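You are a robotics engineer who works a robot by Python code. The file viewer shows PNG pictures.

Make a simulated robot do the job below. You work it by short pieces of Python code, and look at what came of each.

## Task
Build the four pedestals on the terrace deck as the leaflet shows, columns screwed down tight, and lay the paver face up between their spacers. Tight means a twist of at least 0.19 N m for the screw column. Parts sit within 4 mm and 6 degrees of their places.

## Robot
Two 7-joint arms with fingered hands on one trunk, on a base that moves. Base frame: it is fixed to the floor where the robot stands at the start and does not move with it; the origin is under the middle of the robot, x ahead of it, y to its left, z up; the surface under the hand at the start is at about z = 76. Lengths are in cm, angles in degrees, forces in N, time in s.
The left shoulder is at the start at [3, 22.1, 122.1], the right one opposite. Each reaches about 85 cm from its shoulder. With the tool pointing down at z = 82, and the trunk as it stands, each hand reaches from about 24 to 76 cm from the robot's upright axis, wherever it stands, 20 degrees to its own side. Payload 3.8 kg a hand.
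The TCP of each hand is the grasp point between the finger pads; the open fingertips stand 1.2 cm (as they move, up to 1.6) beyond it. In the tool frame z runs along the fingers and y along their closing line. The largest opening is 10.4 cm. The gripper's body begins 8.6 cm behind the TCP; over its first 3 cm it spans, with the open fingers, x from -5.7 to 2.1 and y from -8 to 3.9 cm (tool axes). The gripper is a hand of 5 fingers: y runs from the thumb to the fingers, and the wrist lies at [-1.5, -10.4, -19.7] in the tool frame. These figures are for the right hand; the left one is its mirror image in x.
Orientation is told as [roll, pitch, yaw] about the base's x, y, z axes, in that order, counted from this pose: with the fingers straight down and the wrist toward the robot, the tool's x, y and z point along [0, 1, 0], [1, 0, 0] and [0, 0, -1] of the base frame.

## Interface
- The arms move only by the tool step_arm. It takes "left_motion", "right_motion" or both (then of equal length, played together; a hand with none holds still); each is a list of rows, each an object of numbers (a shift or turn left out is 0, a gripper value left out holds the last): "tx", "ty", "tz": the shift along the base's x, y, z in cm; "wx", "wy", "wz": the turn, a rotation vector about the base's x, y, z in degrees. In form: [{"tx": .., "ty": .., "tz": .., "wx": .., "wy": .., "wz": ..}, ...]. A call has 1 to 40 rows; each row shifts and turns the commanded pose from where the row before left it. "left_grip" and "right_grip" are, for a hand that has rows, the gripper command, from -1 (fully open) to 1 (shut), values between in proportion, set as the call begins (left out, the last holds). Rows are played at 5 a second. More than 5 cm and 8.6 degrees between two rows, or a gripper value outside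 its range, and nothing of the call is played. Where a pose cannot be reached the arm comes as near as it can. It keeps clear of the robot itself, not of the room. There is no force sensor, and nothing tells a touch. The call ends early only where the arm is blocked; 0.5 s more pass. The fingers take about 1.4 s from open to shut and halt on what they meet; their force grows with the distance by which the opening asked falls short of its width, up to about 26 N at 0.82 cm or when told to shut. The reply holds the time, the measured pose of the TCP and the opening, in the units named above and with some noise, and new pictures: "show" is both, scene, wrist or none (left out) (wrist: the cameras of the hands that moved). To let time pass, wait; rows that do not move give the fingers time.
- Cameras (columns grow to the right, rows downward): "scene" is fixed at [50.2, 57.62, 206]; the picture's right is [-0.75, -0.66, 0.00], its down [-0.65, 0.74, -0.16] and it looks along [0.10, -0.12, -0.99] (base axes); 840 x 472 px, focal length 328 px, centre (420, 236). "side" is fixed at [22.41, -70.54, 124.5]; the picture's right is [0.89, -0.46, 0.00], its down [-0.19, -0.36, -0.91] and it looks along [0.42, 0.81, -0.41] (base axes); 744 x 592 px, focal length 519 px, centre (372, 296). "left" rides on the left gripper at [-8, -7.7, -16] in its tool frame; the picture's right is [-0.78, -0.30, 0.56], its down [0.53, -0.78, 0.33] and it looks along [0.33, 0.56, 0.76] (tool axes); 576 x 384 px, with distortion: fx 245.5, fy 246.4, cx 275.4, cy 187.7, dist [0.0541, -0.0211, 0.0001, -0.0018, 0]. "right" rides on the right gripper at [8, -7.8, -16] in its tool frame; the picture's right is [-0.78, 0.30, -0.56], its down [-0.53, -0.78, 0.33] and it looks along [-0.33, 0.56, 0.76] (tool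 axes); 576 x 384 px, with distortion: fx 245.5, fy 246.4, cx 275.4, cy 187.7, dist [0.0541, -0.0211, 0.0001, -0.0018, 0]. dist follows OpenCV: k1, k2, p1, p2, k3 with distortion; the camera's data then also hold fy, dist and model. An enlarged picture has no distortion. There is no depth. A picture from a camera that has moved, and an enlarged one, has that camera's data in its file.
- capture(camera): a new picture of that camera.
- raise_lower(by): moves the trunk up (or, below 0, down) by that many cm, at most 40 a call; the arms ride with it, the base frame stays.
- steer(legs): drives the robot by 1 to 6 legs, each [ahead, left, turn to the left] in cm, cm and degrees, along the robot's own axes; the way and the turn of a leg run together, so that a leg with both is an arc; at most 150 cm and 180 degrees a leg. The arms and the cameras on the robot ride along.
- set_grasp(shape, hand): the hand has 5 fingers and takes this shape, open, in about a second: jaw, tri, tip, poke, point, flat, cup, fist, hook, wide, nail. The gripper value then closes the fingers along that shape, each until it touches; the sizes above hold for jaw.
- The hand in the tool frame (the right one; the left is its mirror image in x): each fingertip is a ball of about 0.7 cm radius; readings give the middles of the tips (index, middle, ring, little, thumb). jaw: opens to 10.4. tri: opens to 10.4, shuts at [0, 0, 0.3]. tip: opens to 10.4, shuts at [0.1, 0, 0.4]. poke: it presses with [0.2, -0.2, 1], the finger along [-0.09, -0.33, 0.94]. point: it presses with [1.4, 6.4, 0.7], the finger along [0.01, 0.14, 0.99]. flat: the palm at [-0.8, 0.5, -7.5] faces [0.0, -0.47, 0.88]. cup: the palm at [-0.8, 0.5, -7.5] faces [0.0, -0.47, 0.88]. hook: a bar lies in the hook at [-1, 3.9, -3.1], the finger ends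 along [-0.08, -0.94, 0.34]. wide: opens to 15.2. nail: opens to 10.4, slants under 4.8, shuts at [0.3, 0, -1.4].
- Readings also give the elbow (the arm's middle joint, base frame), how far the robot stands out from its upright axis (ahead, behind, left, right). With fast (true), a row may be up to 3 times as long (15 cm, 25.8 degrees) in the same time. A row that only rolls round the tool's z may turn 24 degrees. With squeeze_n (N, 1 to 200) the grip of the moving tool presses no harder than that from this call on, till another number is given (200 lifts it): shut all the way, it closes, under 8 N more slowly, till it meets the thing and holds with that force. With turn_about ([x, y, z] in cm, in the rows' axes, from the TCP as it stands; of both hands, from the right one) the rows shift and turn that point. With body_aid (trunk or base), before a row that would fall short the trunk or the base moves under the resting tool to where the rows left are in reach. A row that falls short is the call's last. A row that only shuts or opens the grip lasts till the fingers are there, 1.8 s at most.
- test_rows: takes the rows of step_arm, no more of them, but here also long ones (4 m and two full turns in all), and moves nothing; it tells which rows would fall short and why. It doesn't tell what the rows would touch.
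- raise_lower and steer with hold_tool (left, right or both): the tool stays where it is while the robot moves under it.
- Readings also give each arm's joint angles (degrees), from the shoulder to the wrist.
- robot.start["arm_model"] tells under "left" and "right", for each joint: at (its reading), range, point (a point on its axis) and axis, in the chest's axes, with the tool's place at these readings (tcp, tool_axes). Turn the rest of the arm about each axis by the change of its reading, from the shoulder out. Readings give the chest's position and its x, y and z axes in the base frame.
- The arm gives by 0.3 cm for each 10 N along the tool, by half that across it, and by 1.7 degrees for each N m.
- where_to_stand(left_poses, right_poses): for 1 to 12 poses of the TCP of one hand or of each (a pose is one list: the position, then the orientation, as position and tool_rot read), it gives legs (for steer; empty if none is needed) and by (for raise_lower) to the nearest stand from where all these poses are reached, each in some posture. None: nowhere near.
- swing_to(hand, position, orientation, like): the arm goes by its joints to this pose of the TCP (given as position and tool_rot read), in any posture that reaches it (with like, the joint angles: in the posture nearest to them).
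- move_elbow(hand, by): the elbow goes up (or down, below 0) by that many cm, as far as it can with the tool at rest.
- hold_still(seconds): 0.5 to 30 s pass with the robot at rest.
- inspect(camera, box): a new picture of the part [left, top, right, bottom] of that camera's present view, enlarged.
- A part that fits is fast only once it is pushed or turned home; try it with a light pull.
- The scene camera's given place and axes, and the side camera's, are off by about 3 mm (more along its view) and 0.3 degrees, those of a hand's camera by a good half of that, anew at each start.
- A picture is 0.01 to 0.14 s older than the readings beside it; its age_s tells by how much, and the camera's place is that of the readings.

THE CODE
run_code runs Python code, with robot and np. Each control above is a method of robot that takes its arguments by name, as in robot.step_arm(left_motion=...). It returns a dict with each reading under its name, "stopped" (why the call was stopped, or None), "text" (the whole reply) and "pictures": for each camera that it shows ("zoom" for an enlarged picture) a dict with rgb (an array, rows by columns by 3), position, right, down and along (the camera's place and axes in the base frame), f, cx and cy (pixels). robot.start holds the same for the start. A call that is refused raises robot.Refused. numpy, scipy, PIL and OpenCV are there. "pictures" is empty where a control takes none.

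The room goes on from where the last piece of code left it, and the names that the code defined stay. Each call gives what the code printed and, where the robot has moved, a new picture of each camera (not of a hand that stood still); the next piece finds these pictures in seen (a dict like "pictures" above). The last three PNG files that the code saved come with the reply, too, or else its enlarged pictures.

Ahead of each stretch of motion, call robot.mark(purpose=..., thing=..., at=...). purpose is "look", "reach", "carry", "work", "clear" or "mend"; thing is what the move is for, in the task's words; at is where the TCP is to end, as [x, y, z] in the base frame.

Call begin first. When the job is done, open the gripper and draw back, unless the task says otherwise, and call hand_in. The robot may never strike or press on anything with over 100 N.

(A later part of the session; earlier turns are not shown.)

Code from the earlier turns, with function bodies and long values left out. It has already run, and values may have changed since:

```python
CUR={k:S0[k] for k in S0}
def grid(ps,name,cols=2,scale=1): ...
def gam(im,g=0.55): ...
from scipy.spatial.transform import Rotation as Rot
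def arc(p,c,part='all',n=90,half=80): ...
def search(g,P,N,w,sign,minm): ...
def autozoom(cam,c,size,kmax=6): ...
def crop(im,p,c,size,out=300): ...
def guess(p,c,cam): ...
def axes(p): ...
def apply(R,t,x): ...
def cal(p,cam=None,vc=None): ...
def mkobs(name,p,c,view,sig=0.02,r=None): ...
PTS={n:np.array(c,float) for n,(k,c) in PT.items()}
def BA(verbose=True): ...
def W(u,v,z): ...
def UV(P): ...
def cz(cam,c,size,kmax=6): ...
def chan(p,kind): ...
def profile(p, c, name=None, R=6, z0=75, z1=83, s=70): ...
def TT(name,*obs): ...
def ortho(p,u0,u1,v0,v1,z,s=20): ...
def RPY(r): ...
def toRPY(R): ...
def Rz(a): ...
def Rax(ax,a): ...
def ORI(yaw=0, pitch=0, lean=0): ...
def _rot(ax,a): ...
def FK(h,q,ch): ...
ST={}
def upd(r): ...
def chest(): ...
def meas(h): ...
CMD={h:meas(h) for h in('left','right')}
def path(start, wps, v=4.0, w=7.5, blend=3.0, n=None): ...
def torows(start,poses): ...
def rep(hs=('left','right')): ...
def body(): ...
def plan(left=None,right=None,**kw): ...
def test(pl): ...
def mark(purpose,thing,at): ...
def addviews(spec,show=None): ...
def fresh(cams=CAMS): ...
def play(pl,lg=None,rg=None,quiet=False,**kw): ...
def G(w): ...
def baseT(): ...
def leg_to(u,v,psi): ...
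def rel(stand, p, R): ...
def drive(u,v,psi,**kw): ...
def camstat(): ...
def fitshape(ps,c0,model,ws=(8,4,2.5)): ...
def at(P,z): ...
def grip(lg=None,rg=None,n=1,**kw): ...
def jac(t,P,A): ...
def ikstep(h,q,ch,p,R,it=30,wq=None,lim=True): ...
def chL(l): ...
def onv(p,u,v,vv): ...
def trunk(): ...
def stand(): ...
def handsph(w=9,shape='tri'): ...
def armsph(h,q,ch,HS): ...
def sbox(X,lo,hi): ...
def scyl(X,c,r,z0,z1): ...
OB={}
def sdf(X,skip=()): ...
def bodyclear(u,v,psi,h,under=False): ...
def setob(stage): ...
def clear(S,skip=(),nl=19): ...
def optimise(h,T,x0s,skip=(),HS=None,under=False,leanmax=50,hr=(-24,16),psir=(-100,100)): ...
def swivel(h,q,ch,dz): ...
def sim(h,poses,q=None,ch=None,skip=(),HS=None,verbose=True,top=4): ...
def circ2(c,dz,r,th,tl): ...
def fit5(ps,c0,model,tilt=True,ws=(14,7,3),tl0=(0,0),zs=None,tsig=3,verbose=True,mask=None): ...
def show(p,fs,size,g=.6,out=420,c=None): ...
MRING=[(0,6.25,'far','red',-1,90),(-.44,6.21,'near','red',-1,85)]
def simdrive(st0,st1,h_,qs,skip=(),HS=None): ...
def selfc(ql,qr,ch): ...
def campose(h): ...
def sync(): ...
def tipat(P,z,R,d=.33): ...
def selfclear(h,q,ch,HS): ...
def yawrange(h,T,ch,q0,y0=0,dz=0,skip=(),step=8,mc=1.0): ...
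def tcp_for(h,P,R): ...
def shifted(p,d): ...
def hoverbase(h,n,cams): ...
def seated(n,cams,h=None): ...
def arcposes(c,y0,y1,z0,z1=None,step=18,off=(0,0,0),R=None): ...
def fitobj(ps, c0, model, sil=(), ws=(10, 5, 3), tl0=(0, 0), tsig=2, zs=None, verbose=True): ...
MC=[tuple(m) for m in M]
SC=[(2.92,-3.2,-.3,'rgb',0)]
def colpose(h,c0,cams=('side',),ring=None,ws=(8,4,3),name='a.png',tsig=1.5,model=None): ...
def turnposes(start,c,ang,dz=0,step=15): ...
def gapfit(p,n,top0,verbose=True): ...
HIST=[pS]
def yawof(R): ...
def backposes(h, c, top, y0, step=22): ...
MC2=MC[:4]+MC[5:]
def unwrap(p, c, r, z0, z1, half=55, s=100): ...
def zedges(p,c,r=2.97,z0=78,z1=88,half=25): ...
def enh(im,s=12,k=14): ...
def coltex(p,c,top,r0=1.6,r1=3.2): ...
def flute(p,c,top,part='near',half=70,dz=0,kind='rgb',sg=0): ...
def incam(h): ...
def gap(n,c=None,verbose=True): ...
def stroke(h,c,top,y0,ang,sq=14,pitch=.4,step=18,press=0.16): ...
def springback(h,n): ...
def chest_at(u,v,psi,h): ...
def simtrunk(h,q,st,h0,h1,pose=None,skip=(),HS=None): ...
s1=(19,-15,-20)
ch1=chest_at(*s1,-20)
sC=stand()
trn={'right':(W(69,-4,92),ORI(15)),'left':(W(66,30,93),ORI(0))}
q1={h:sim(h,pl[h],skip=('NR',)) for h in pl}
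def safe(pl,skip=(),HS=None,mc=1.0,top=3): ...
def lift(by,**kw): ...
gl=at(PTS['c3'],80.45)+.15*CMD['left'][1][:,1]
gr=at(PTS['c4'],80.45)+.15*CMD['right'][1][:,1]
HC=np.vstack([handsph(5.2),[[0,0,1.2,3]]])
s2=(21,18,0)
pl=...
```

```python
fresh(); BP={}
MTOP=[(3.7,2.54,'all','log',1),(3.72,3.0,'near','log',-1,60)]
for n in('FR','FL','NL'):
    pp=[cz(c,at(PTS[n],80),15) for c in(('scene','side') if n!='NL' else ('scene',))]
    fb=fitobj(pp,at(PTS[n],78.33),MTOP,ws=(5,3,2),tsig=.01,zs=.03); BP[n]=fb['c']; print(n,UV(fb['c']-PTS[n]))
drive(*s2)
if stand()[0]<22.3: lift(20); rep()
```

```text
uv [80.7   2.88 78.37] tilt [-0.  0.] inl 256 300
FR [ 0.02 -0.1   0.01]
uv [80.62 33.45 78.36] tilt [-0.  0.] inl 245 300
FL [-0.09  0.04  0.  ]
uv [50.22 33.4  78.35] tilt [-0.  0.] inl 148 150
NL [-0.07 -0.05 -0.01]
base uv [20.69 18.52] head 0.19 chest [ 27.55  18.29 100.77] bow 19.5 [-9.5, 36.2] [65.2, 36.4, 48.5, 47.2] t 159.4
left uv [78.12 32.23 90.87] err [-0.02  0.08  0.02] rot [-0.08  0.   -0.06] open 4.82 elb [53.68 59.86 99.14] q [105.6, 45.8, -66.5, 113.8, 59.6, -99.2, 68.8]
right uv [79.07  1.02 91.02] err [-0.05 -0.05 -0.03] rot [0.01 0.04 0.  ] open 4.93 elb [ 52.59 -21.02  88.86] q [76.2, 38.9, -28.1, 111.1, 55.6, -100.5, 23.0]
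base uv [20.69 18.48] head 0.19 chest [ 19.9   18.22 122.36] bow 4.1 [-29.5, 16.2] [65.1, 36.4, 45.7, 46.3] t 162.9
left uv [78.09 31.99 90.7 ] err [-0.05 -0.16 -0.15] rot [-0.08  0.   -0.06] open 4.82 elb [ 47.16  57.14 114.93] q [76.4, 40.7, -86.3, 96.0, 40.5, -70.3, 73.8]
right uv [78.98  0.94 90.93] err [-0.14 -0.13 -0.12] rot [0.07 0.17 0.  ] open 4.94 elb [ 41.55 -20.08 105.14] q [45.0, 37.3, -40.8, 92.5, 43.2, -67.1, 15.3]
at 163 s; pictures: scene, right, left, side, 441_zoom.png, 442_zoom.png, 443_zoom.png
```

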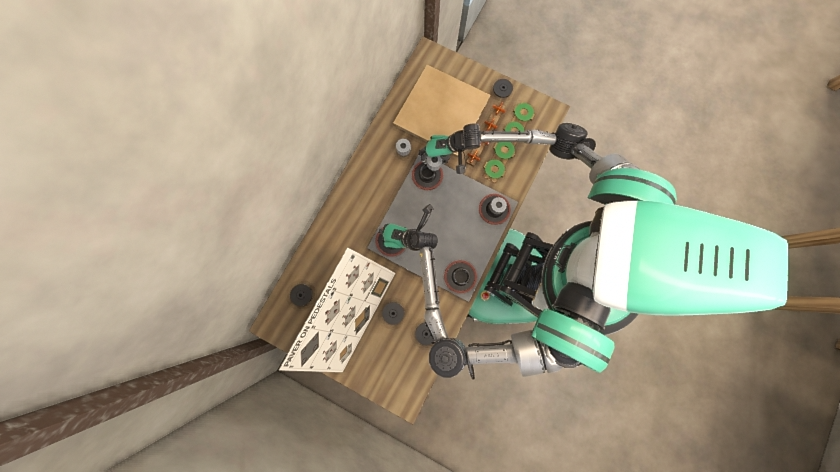

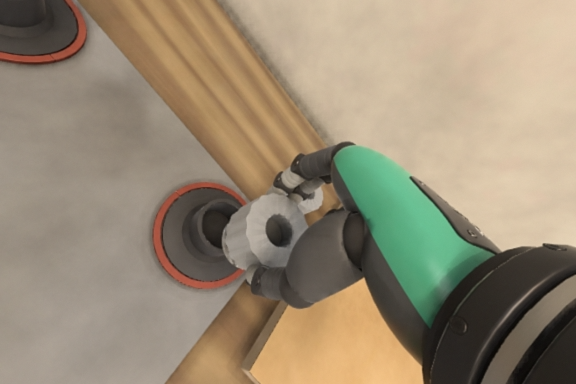

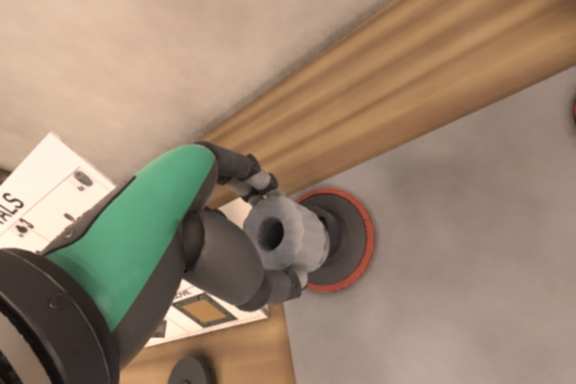

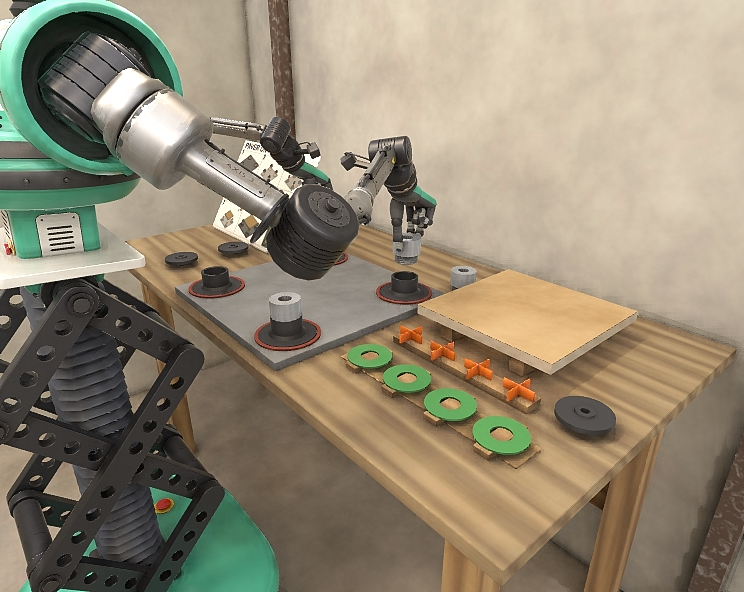

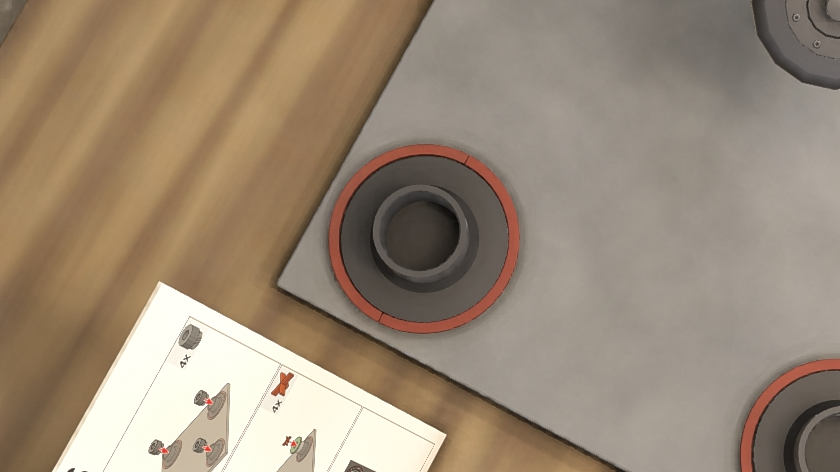

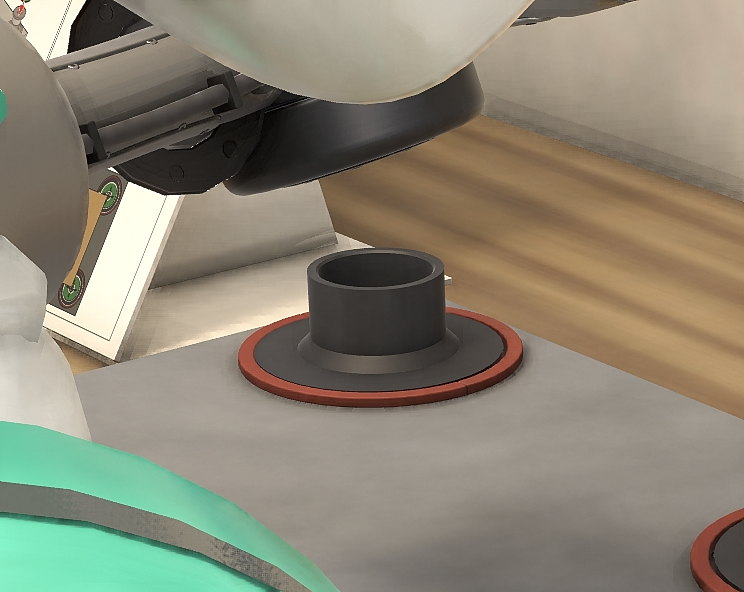

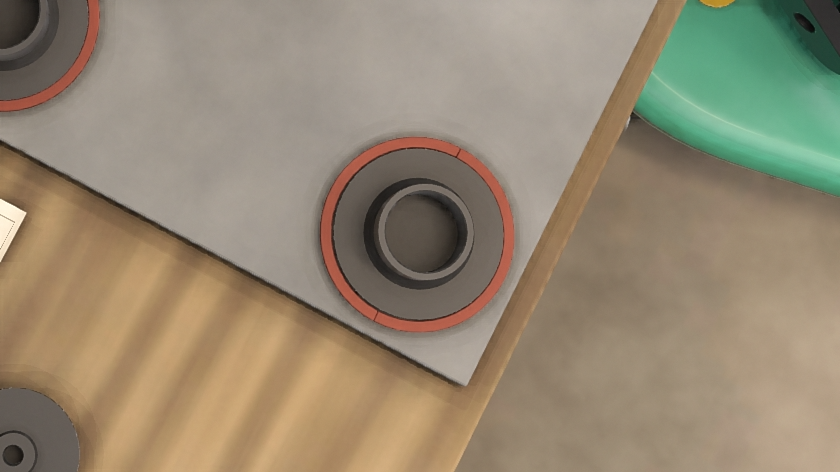

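```python
def occl(qs,P,cam='side'):
    o=np.array(CUR[cam]['position']); d=np.array(P)-o; L=np.linalg.norm(d); d/=L; best=9
    for h,q in qs.items():
        S=armsph(h,q,chest(),handsph(5.2))[0]; S=S[:19+7] ; s=(S[:,:3]-o)@d; m=(s>5)&(s<L-3)
        if m.any(): best=min(best,(np.linalg.norm(S[m,:3]-o-s[m,None]*d,axis=1)-S[m,3]).min())
    return round(float(best),1)
PED={'right':'FR','left':'FL'}
for yr,yl,ang,dzr in[(75,90,165,0),(75,90,165,5)]:
    Y={'right':yr,'left':yl}; q={h:np.array(ST[h+'_joint angles']) for h in CMD}
    if dzr: q['right']=swivel('right',q['right'],chest(),dzr)
    q={h:sim(h,path(CMD[h],[(at(BP[PED[h]],87.3),ORI(Y[h]))]),q[h],skip=('FR','FL'),top=1) for h in q}
    print('occl',occl(q,at(PTS['FR'],83)),occl(q,at(PTS['FL'],83)))
    for k in range(2):
      for sg in(1,-1):
        Q={}
        for h in q:
            a,b=(Y[h],Y[h]-ang)[::sg]; q[h]=sim(h,arcposes(BP[PED[h]],a,b,85.8-1.9*k),q[h],skip=('FR','FL'),top=2,HS=handsph(7.6)); Q[h]=sim.last['qs']
        print('   step',[abs(np.diff(Q[h],axis=0)).max().round(0) for h in Q],'self',[np.min([selfclear(h,a,chest(),handsph(8))[0] for a in Q[h]]).round(1) for h in Q],'between',min(selfc(a,b,chest()) for a,b in zip(Q['left'],Q['right'])).round(1),'occl',occl(q,at(PTS['FR'],83)),occl(q,at(PTS['FL'],83)))
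```

```text
left err 0.0 q [  74.    6.  -78.   44.   40. -104.  126.] margin 10 j6 el [ 52.  40. 113.] [('leaf', (3.4, 32, 11))]
right err 0.0 q [ 58.  25. -44.  55.  80. -74. -63.] margin 41 j6 el [ 47. -14. 108.] [('paver', (7.9, 29, 8))]
occl 8.2 0.1
left err 0.0 q [ 73.  32. -81.  54. 111. -58. -66.] margin 14 j6 el [ 49.  53. 113.] [('leaf', (2.5, 20, 10)), ('wedge', (4.9, 16, 10))]
right err 0.0 q [  60.   -4.  -37.   40.   -6. -106.  111.] margin 9 j6 el [ 49.   0. 108.] [('paver', (7.4, 37, 9)), ('c2', (7.6, 33, 6))]
   step [np.float64(35.0), np.float64(25.0)] self [np.float64(1.7), np.float64(1.4)] between 7.2 occl 7.0 6.8
left err 0.0 q [  76.    5.  -85.   41.   46. -101.  127.] margin 14 j6 el [ 52.  40. 113.] [('leaf', (3.2, 21, 0)), ('wedge', (6.1, 16, 0))]
right err 0.0 q [ 59.  25. -47.  53.  83. -72. -65.] margin 9 j6 el [ 47. -14. 108.] [('paver', (7.4, 37, 0)), ('c2', (7.6, 33, 3))]
   step [np.float64(36.0), np.float64(25.0)] self [np.float64(1.7), np.float64(1.4)] between 7.2 occl 6.8 0.1
left err 0.0 q [ 74.  31. -86.  51. 116. -56. -70.] margin 18 j6 el [ 49.  53. 113.] [('leaf', (1.8, 20, 10)), ('wedge', (4.0, 16, 10))]
right err 0.0 q [  60.   -5.  -39.   35.   -5. -103.  113.] margin 12 j6 el [ 49.   0. 108.] [('paver', (6.5, 36, 9)), ('c2', (6.7, 32, 6))]
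   step [np.float64(38.0), np.float64(27.0)] self [np.float64(2.0), np.float64(1.7)] between 7.2 occl 5.2 7.3
left err 0.0 q [ 77.   3. -93.  37.  53. -96. 128.] margin 18 j6 el [ 52.  39. 113.] [('leaf', (2.5, 20, 0)), ('wedge', (5.2, 16, 0))]
right err 0.0 q [ 59.  24. -50.  50.  85. -69. -67.] margin 12 j6 el [ 47. -14. 108.] [('paver', (6.5, 36, 0)), ('c2', (6.7, 32, 3))]
   step [np.float64(39.0), np.float64(26.0)] self [np.float64(2.0), np.float64(1.7)] between 7.2 occl 5.1 0.1
left err 0.0 q [  74.    6.  -78.   44.   40. -104.  126.] margin 10 j6 el [ 52.  40. 113.] [('leaf', (3.4, 32, 11))]
right err 0.0 q [ 64.  29. -59.  55.  93. -68. -63.] margin 47 j6 el [ 48. -16. 110.] [('paver', (7.9, 29, 8))]
occl 8.2 1.6
left err 0.0 q [ 73.  32. -81.  54. 111. -58. -66.] margin 14 j6 el [ 49.  53. 113.] [('leaf', (2.5, 20, 10)), ('wedge', (4.9, 16, 10))]
right err 0.0 q [  65.    1.  -56.   40.   14. -106.  118.] margin 9 j6 el [ 50.  -2. 109.] [('paver', (7.4, 37, 9)), ('c2', (7.6, 33, 6))]
   step [np.float64(35.0), np.float64(29.0)] self [np.float64(1.7), np.float64(1.4)] between 7.2 occl 7.0 6.7
left err 0.0 q [  76.    5.  -85.   41.   46. -101.  127.] margin 14 j6 el [ 52.  40. 113.] [('leaf', (3.2, 21, 0)), ('wedge', (6.1, 16, 0))]
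right err 0.0 q [ 65.  29. -63.  53.  96. -65. -65.] margin 10 j6 el [ 48. -16. 110.] [('paver', (7.4, 37, 0)), ('c2', (7.6, 33, 3))]
   step [np.float64(36.0), np.float64(29.0)] self [np.float64(1.7), np.float64(1.5)] between 7.2 occl 6.8 1.7
left err 0.0 q [ 74.  31. -86.  51. 116. -56. -70.] margin 18 j6 el [ 49.  53. 113.] [('leaf', (1.8, 20, 10)), ('wedge', (4.0, 16, 10))]
right err 0.0 q [  66.   -1.  -59.   35.   17. -102.  119.] margin 13 j6 el [ 50.  -1. 110.] [('paver', (6.5, 36, 9)), ('c2', (6.7, 32, 6))]
   step [np.float64(38.0), np.float64(31.0)] self [np.float64(2.0), np.float64(1.7)] between 7.2 occl 5.2 7.1
left err 0.0 q [ 77.   3. -93.  37.  53. -96. 128.] margin 18 j6 el [ 52.  39. 113.] [('leaf', (2.5, 20, 0)), ('wedge', (5.2, 16, 0))]
right err 0.0 q [ 65.  28. -67.  50.  99. -63. -68.] margin 13 j6 el [ 48. -15. 110.] [('paver', (6.5, 36, 0)), ('c2', (6.7, 32, 3))]
   step [np.float64(39.0), np.float64(31.0)] self [np.float64(2.0), np.float64(1.7)] between 7.2 occl 5.1 1.7
at 163 s; pictures: none, as the robot has not moved
```

```python
Y={'right':75,'left':92}; ANG=160
pl=plan(**{h:[(at(BP[PED[h]],88.6)+ORI(Y[h])@[0,.2,0],ORI(Y[h]-8)),(at(BP[PED[h]],87.1)+ORI(Y[h])@[0,.2,0],ORI(Y[h]))] for h in CMD},w=8.3)
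assert safe(pl,skip=('FR','FL'),top=1)
play(pl); fresh(); camstat()
def ringshift(h,n,p,verbose=True):
    fr=fit5([cz(h,PTS[n],17)],PTS[n],MRING,tilt=False,zs=.002,ws=(7,3,2),verbose=False); d=PTS[n]-fr['c']
    if verbose: print(h,'ring shift',UV(d),fr['n'],fr['N'])
    return shifted(p,d) if fr['n']>25 and np.linalg.norm(d)<.5 else p
FC={};ims=[]
for h in('right','left'):
    c=CMD[h][0]+CMD[h][1]@[0,-.2,-1.03]; pp=[ringshift(h,PED[h],cz(h,c-[0,0,2.5],13)),cz('side',c-[0,0,2.5],13)]
    f=fitobj(pp,c,MC,SC,ws=(12,6,3),tsig=1.5,zs=.15); FC[h]=f; print(h,'bottom - base',UV(f['c']-5.25*f['ax']-BP[PED[h]]),'in hand',CMD[h][1].T@(f['c']-CMD[h][0]))
    ims+=[show(p,[f,dict(c=BP[PED[h]],tl=(0,0),model=MTOP)],13,g=.8,out=480,c=c-[0,0,3]) for p in pp]
grid(ims,'a.png',4)
```

```text
left err 0.0 q [  74.    5.  -78.   41.   40. -104.  126.] margin 10 j6 el [ 52.  40. 113.] [('leaf', (3.2, 32, 10))]
right err 0.0 q [ 58.  24. -44.  55.  80. -74. -64.] margin 41 j6 el [ 47. -14. 108.] [('paver', (7.9, 29, 10))]
left uv [80.63 33.65 87.1 ] err [ 0.01 -0.    0.  ] rot [ 0.09  0.2  -0.11] open 4.82 elb [ 51.73  39.55 112.19] q [73.4, 4.7, -76.0, 41.4, 37.8, -105.1, 125.6]
right uv [80.81  2.75 87.05] err [ 0.06 -0.32 -0.05] rot [ 0.15  0.17 -0.21] open 4.9 elb [ 47.1  -14.06 107.52] q [57.6, 24.3, -42.4, 54.6, 79.1, -74.2, -63.8]
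right ring shift [ 0.06 -0.02 -0.  ] 59 84
uv [80.79  3.01 87.98] tilt [0.32 1.11] inl 446 558
right bottom - base [-0.01  0.16  4.36] in hand [-0.05 -0.05 -0.88]
left ring shift [-0.21 -0.03 -0.  ] 55 86
uv [80.34 33.57 88.22] tilt [ 0.21 -1.7 ] inl 231 374
left bottom - base [-0.13  0.13  4.62] in hand [ 0.28 -0.08 -1.12]
at 166 s; pictures: scene, right, left, side, a.png
```

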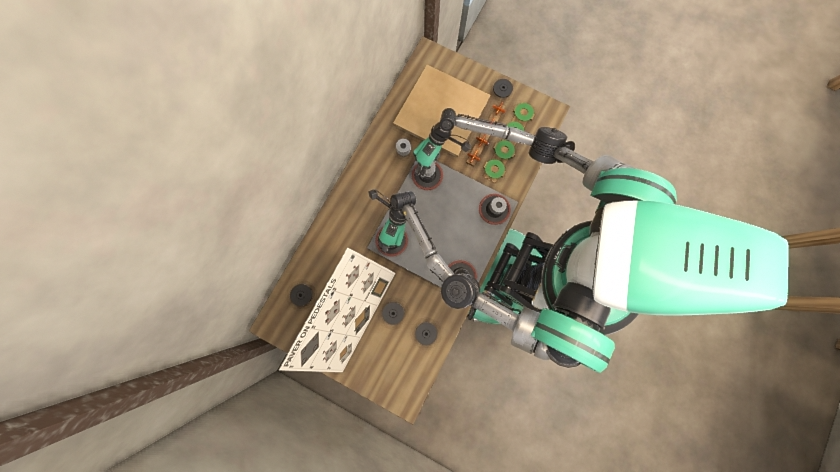

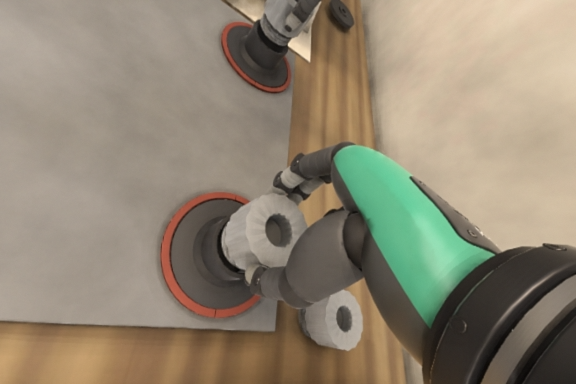

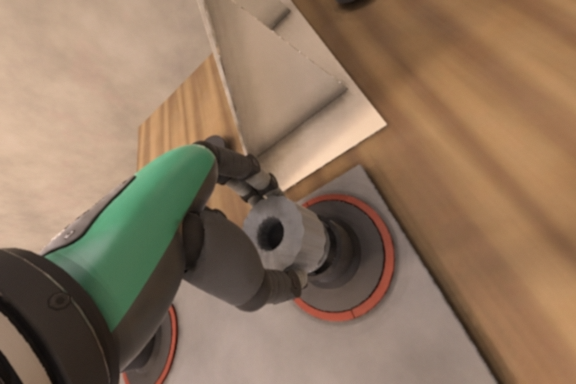

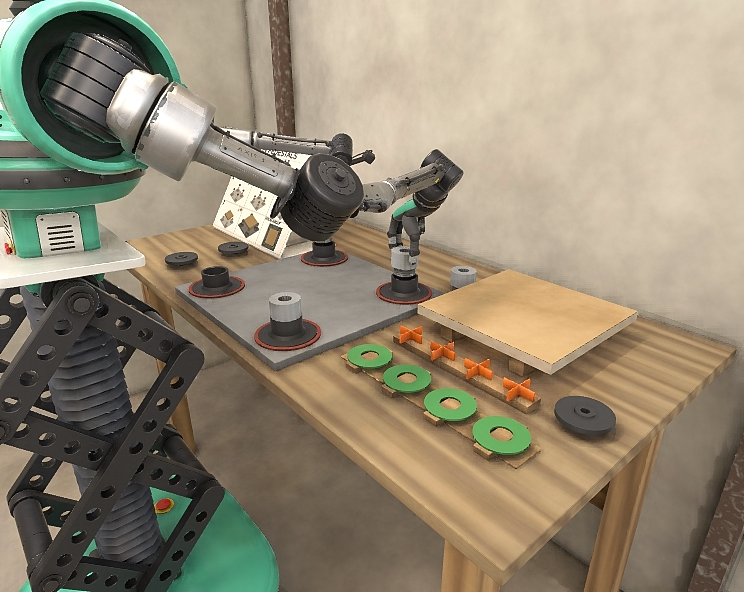

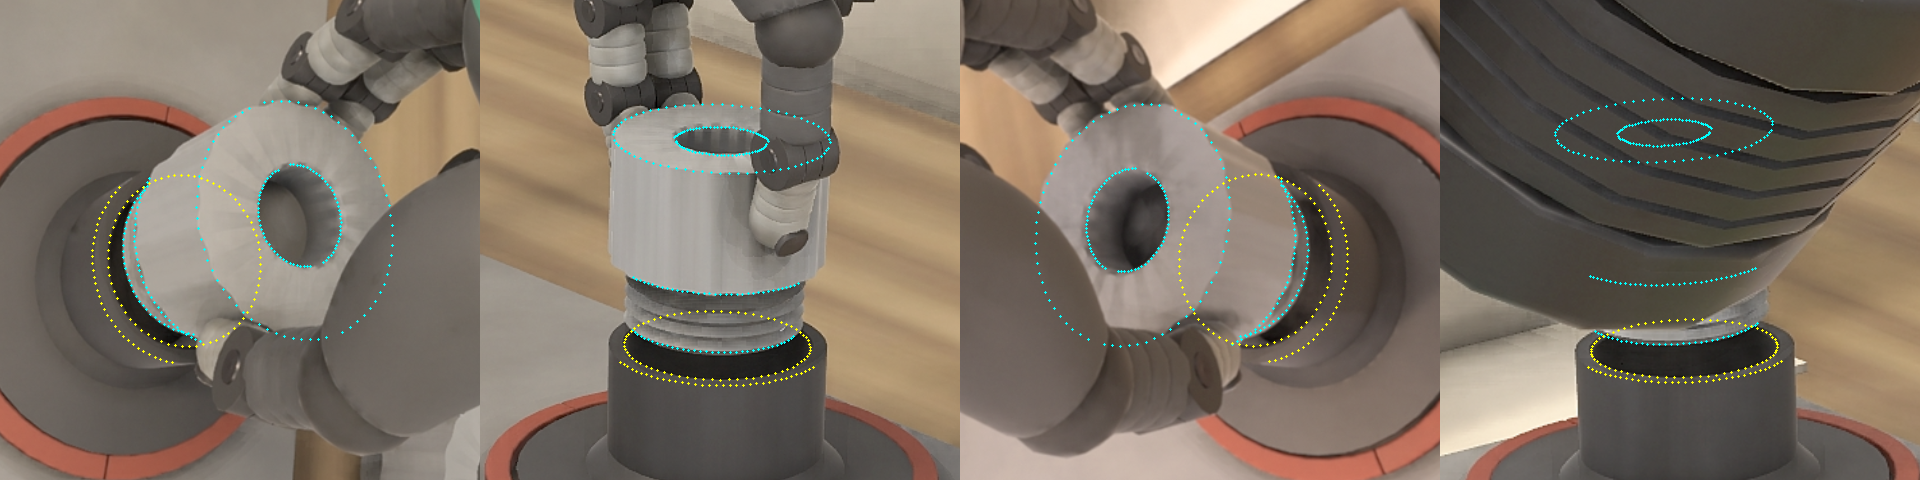

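```python
c=FC['left']['c']
pp=[ringshift('left','FL',cz('left',c-[0,0,2.5],13)),ringshift('right','FL',cz('right',c-[0,0,4],13))]
MCx=[m if len(m)<7 else m[:6] for m in MC]
f=fitobj(pp,c,MCx,SC,ws=(7,4,3),tsig=1.5,zs=.15); print('bottom - base',UV(f['c']-5.25*f['ax']-BP['FL']))
grid([show(p,[f,dict(c=BP['FL'],tl=(0,0),model=MTOP)],13,g=.8,out=560,c=c-[0,0,3.5]) for p in pp],'a.png',2); fL2=f
```

```text
left ring shift [-0.21 -0.03 -0.  ] 55 87
right ring shift [ 0.03 -0.12 -0.  ] 88 100
uv [80.38 33.53 88.3 ] tilt [-0.47 -1.99] inl 342 463
bottom - base [-0.07  0.03  4.69]
at 166 s; pictures: a.png
```

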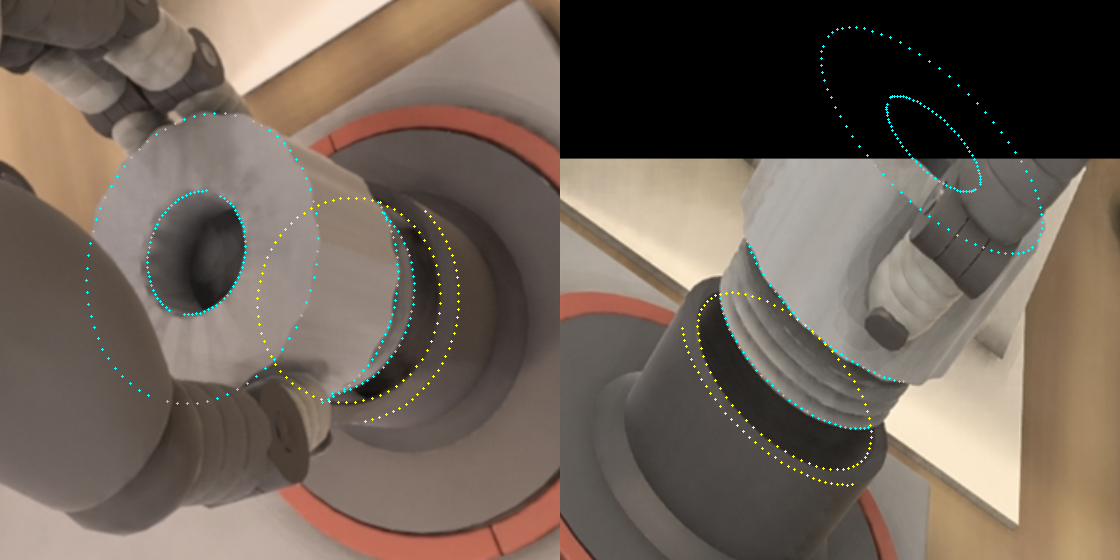

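```python
FC['left']=fL2
def insert_wp(h,f,B,k=.85):
    p0,R=CMD[h]; bot=f['c']-5.25*f['ax']; dR=Rot.from_rotvec([-f['tl'][0]*k,-f['tl'][1]*k,0]).as_matrix()
    p1=at(B,bot[2])+dR@(p0-bot); d=f['c'][2]-86.85
    return [(p1-[0,0,.3],dR@R),(p1-[0,0,d],None)]
play(plan(**{h:insert_wp(h,FC[h],BP[PED[h]]) for h in CMD},v=.5,blend=0))
fresh(); TOP={}; ims=[]
for h in('right','left'):
    c=at(BP[PED[h]],87.1); pp=[ringshift(h,PED[h],cz(h,c-[0,0,2.5],13),False),cz('side',c-[0,0,2.5],13) if h=='right' else ringshift('right','FL',cz('right',c-[0,0,3],13),False)]
    f=fitobj(pp,c,MC2,SC,ws=(12,6,3),tsig=1.5); TOP[h]=f['c'][2]; ims+=[show(p,[f],13,g=.8,out=400,c=c-[0,0,3]) for p in pp]; print(UV(f['c']-PTS[PED[h]]))
grid(ims,'a.png',4)
if max(TOP.values())<87.3:
    mark('work','screw columns',CMD['right'][0]-[0,0,1.6])
    play({h:turnposes(CMD[h],BP[PED[h]],-ANG,-.4*ANG/360,16) for h in CMD})
    gap('FR'); gap('FL'); grid([gam(HIST[-2],.7),gam(HIST[-1],.7)],'b.png',2)
```

```text
left uv [80.91 33.6  85.92] err [0.11 0.01 0.27] rot [ 0.15 -0.17 -0.1 ] open 4.82 elb [ 51.57  37.19 112.53] q [73.6, -0.1, -76.4, 31.7, 37.3, -101.8, 122.5]
right uv [80.75  2.71 86.07] err [ 0.06 -0.22  0.1 ] rot [ 0.01 -0.02 -0.21] open 4.9 elb [ 46.56 -14.13 107.31] q [56.5, 24.4, -42.4, 54.9, 78.6, -72.6, -64.7]
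uv [80.69  2.85 87.12] tilt [-0.13  0.29] inl 378 509
[ 0.01 -0.13  8.76]
uv [80.7  33.49 87.1 ] tilt [ 0.19 -0.53] inl 280 385
[-0.01  0.07  8.74]
left uv [80.64 33.21 85.69] err [ 0.14 -0.05  0.22] rot [-0.08 -0.17  0.2 ] open 4.82 elb [ 47.62  55.28 113.25] q [73.3, 36.3, -83.6, 62.6, 107.7, -50.0, -55.5]
right uv [80.74  2.79 85.92] err [ 0.01 -0.04  0.12] rot [-0.22 -0.   -0.11] open 4.9 elb [ 48.91  -0.59 106.69] q [58.2, -3.3, -36.7, 43.8, -8.0, -105.8, 106.0]
FR gap 1.46 cone 79.07 flute (0.053, 16, 9.25)
FL gap 1.46 cone 79.08 flute (0.056, 16, 10.71)
at 170 s; pictures: scene, right, left, side, a.png, b.png
```

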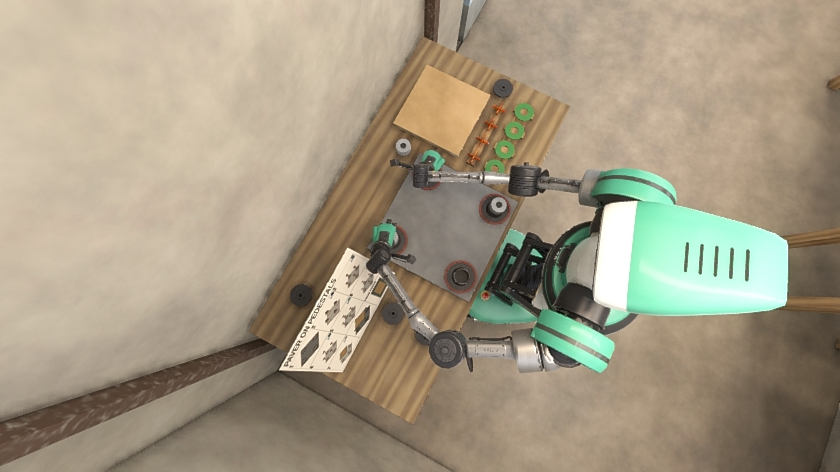

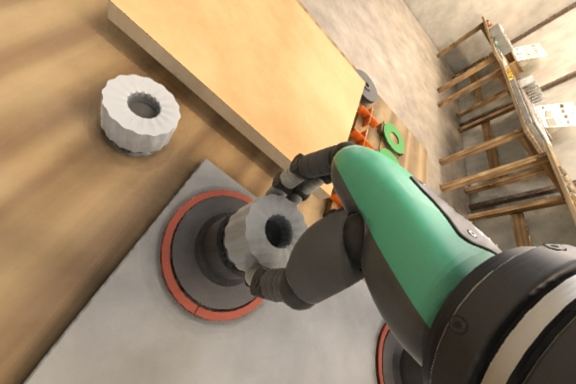

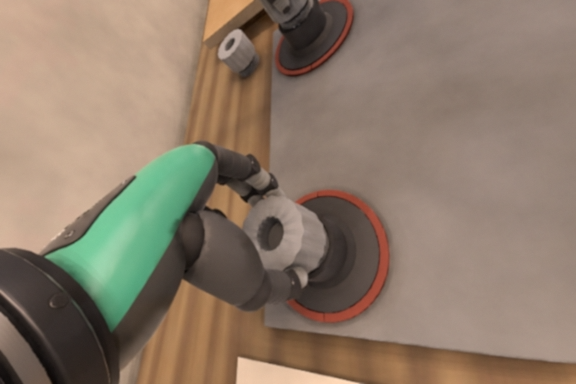

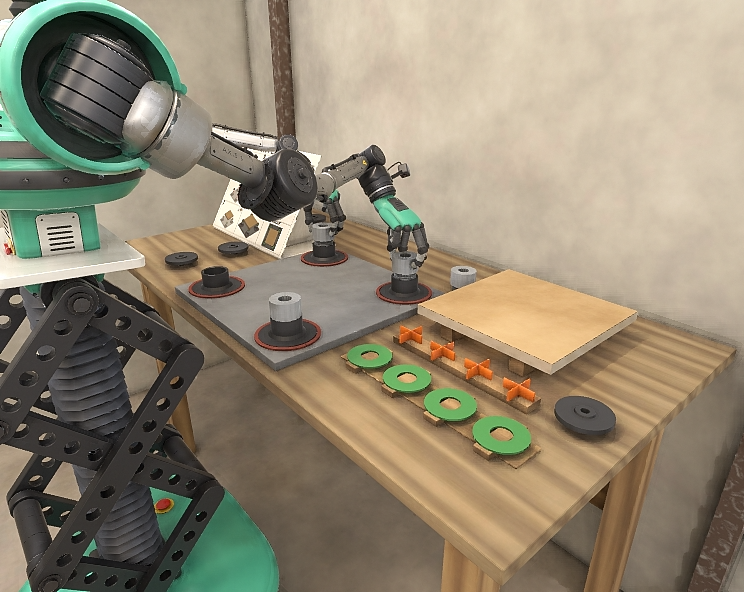

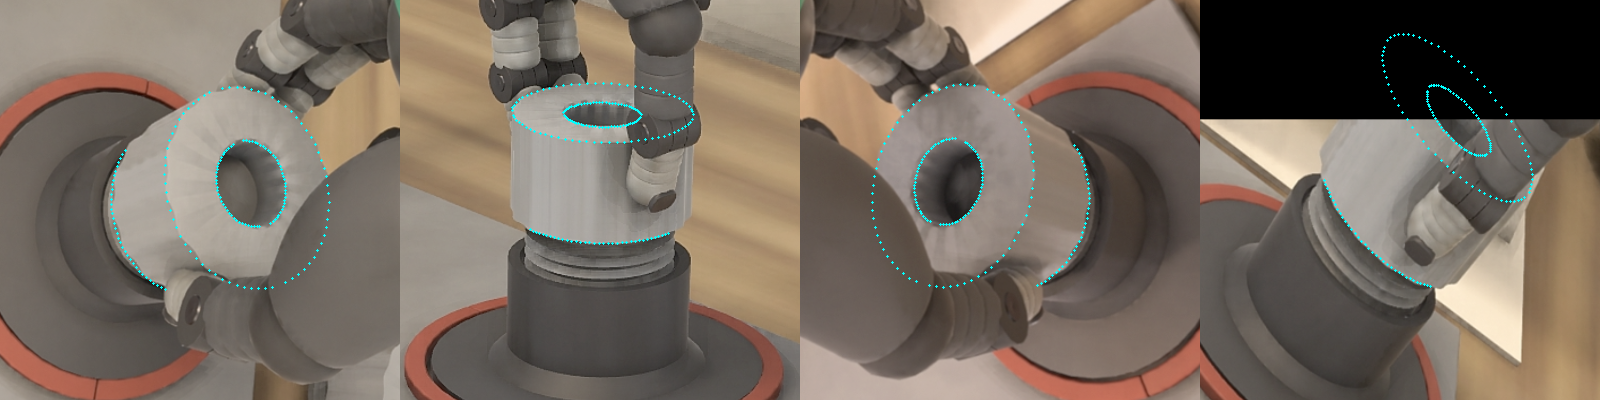

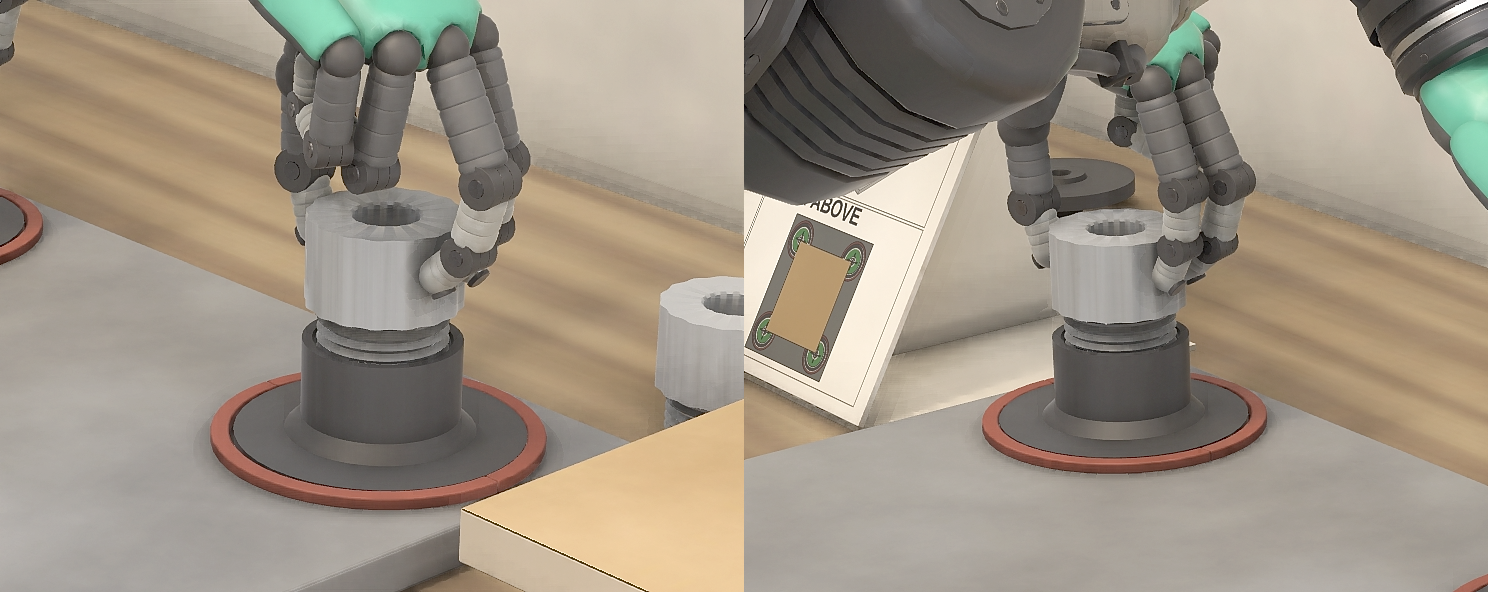

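```python
def gk(hs,v): return {('lg' if h=='left' else 'rg'):v for h in hs}
def backposes(h,c,top,y0,step=20,n=None):
    p,R=CMD[h]; a0=yawof(R); ang=(y0-a0)%360; Rend=ORI(y0); pe=at(c,top-1.05)-Rend@np.array([0,-.2,0])
    n=n or int(np.ceil(ang/step))+1; wt=np.ones(n); wt[0]=wt[-1]=.5; f=np.cumsum(wt)/wt.sum()
    tl=Rot.from_matrix(ORI(a0)@R.T).as_rotvec()
    return [(p+(pe-p)*a,Rz(ang*a)@Rot.from_rotvec(tl*a).as_matrix()@R) for a in f]
def stroke2(J,ang,sq=14,step=16.5,press=.2,dz=None,quiet=True):
    # J: hand -> (axis, top, start yaw)
    hs=list(J); play({h:[CMD[h]] for h in hs},**gk(hs,G(7.6)),quiet=True)
    n=int(np.ceil(ang/20))+1
    play({h:backposes(h,*J[h],n=n) for h in hs},quiet=True)
    play({h:[CMD[h]] for h in hs},**gk(hs,1),squeeze_n=sq,quiet=True)
    pl={}
    for h in hs:
        p,R=CMD[h]; pre=[(p-[0,0,press*a],R) for a in((.5,1) if press>.3 else ())]
        ps=turnposes(CMD[h],J[h][0],-ang,-.4*ang/360 if dz is None else dz,step)
        pl[h]=pre+[(p-[0,0,press*(1 if pre else min(1,(i+1)/1.5))],R) for i,(p,R) in enumerate(ps)]
    play(pl,quiet=quiet)
Y={'right':77,'left':94}; ANG=165; GP={'FR':1.46,'FL':1.46}
for k in range(7):
    stroke2({h:(PTS[PED[h]],85.44+GP[PED[h]],Y[h]) for h in('right','left')},ANG,quiet=k not in(0,6))
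    g={n:gap(n) for n in GP}; bad=[n for n in GP if g[n] is None or abs(GP[n]-g[n]-.183)>.1]
    GP={n:(g[n] if g[n] is not None else GP[n]-.18) for n in GP}
    if bad: print('check',bad,k); break
grid([gam(HIST[-2],.7),gam(HIST[-1],.7)],'b.png',2); print(ST['clock'])
```

```text
right uv [80.63  2.45 85.66] err [-0.06 -0.33  0.19] rot [ 0.   -0.1  -0.21] open 4.75 elb [ 48.66  -1.12 107.33] q [59.2, -2.2, -40.3, 42.8, -3.5, -105.9, 110.8]
left uv [80.86 33.08 85.6 ] err [ 0.08 -0.15  0.13] rot [-0.25 -0.51 -0.21] open 4.83 elb [ 48.16  54.   113.21] q [72.4, 33.3, -80.9, 56.9, 109.3, -54.9, -61.2]
FR gap 1.28 cone 79.06 flute (0.056, 16, 20.09)
FL gap 1.28 cone 79.08 flute (0.052, 16, 4.32)
FR gap 1.10 cone 79.09 flute (0.052, 16, 12.99)
FL gap 1.11 cone 79.06 flute (0.052, 16, 19.93)
FR gap 0.91 cone 79.07 flute (0.052, 16, 3.85)
FL gap 0.94 cone 79.09 flute (0.056, 16, 11.08)
FR gap 0.74 cone 79.09 flute (0.054, 16, 18.42)
FL gap 0.77 cone 79.1 flute (0.047, 16, 6.22)
FR gap 0.56 cone 79.07 flute (0.051, 16, 8.9)
FL gap 0.59 cone 79.05 flute (0.055, 16, 20.29)
FR gap 0.37 cone 79.07 flute (0.051, 16, 1.62)
FL gap 0.40 cone 79.07 flute (0.049, 16, 12.15)
right uv [80.57  2.7  84.34] err [-0.12 -0.08 -0.04] rot [ 0.01 -0.3  -0.41] open 4.85 elb [ 49.5   -1.7  108.21] q [61.9, -0.2, -50.5, 40.3, 7.7, -103.7, 115.3]
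left uv [80.7  33.26 84.28] err [-0.08  0.04 -0.13] rot [-0.09 -0.35 -0.11] open 4.92 elb [ 48.82  53.31 112.33] q [71.8, 32.0, -81.7, 54.4, 110.3, -54.3, -63.2]
FR gap 0.18 cone 79.08 flute (0.05, 16, 16.84)
FL gap 0.22 cone 79.12 flute (0.048, 16, 7.87)
233.7
at 234 s; pictures: scene, right, left, side, b.png
```

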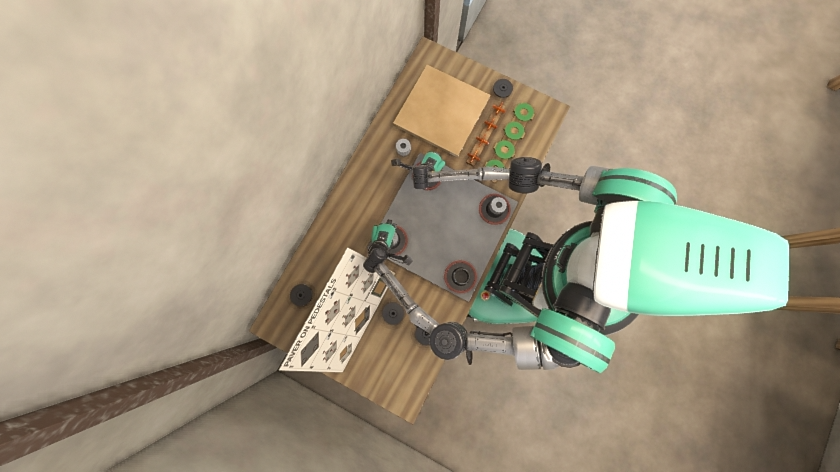

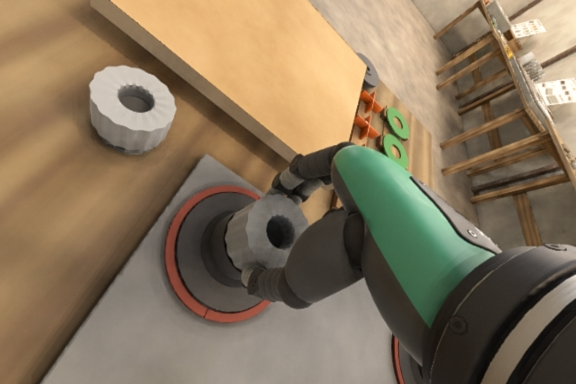

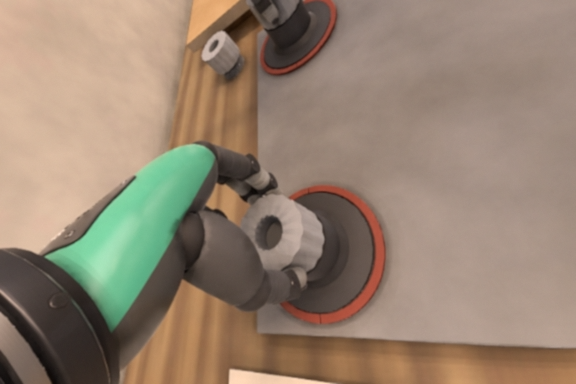

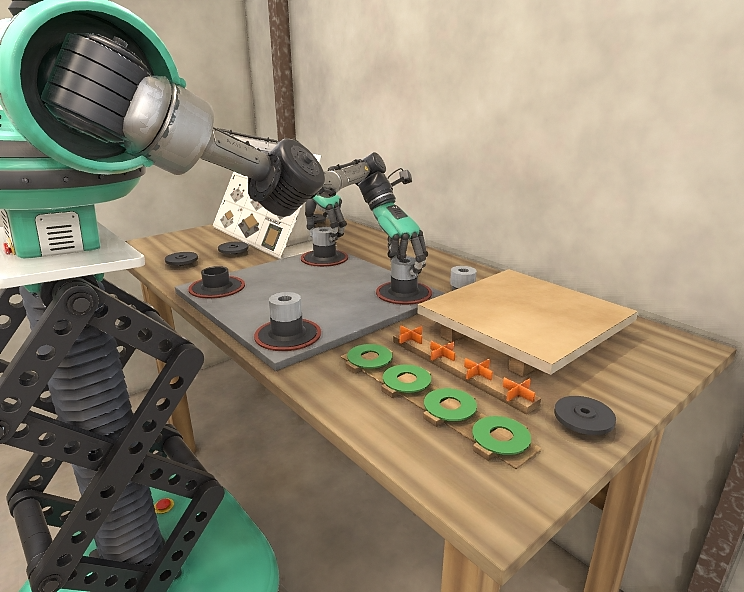

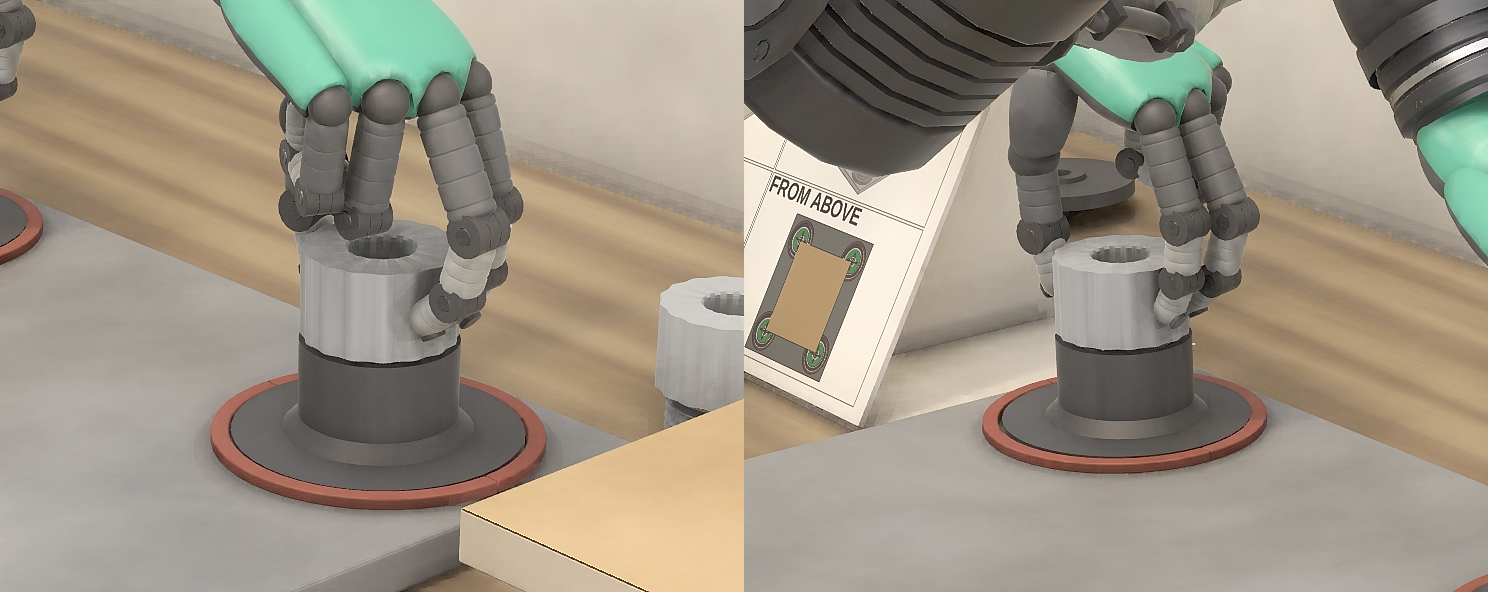

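```python
def springback(hs,w=8.2):
    r0={h:meas(h)[1] for h in hs}; fresh(hs); A0={h:axes(CUR[h]) for h in hs}
    play({h:[CMD[h]] for h in hs},**gk(hs,G(w))); fresh(hs); out={}
    for h in hs:
        a=np.degrees(Rot.from_matrix(r0[h]@meas(h)[1].T).as_rotvec())[2]; b=np.degrees(Rot.from_matrix(A0[h]@axes(CUR[h]).T).as_rotvec())[2]
        out[h]=(a+b)/2/1.7; print(h,'spring-back %.2f %.2f deg -> %.2f N m'%(a,b,out[h]))
    return out
stroke2({h:(PTS[PED[h]],85.44+GP[PED[h]],Y[h]) for h in('right','left')},ANG,sq=26,step=12,press=.6,dz=-.16,quiet=False)
GP={n:gap(n) for n in GP}
TQ=springback(('right','left'),7.6); GP={n:gap(n) for n in GP}
grid([gam(HIST[-2],.7),gam(HIST[-1],.7)],'b.png',2)
```

```text
right uv [80.67  2.73 84.03] err [-0.02 -0.05  0.22] rot [ 0.02 -0.4   0.49] open 4.31 elb [ 49.56  -1.97 108.31] q [62.1, 0.4, -52.2, 40.5, 9.2, -102.9, 115.5]
left uv [80.88 33.2  84.06] err [ 0.1  -0.03  0.21] rot [-0.19 -0.38 -0.01] open 4.47 elb [ 48.89  53.03 112.05] q [71.0, 31.3, -80.1, 53.4, 109.2, -54.7, -63.4]
FR gap 0.04 cone 79.06 flute (0.051, 16, 14.04)
FL gap 0.06 cone 79.04 flute (0.048, 16, 1.65)
right uv [80.57  2.39 83.58] err [-0.12 -0.39 -0.23] rot [ 0.   -0.1  -0.31] open 7.57 elb [ 49.72  -1.89 108.06] q [61.9, 0.2, -52.2, 39.8, 9.3, -102.9, 115.9]
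left uv [80.67 33.21 83.52] err [-0.11 -0.02 -0.33] rot [-0.16 -0.16 -0.11] open 7.59 elb [ 48.49  52.88 111.85] q [70.6, 31.2, -80.1, 53.2, 109.3, -54.7, -63.8]
right spring-back 0.80 0.61 deg -> 0.42 N m
left spring-back 0.10 0.24 deg -> 0.10 N m
FR gap 0.04 cone 79.07 flute (0.051, 16, 14.02)
FL gap 0.06 cone 79.05 flute (0.045, 16, 1.7)
at 246 s; pictures: scene, right, left, side, b.png
```

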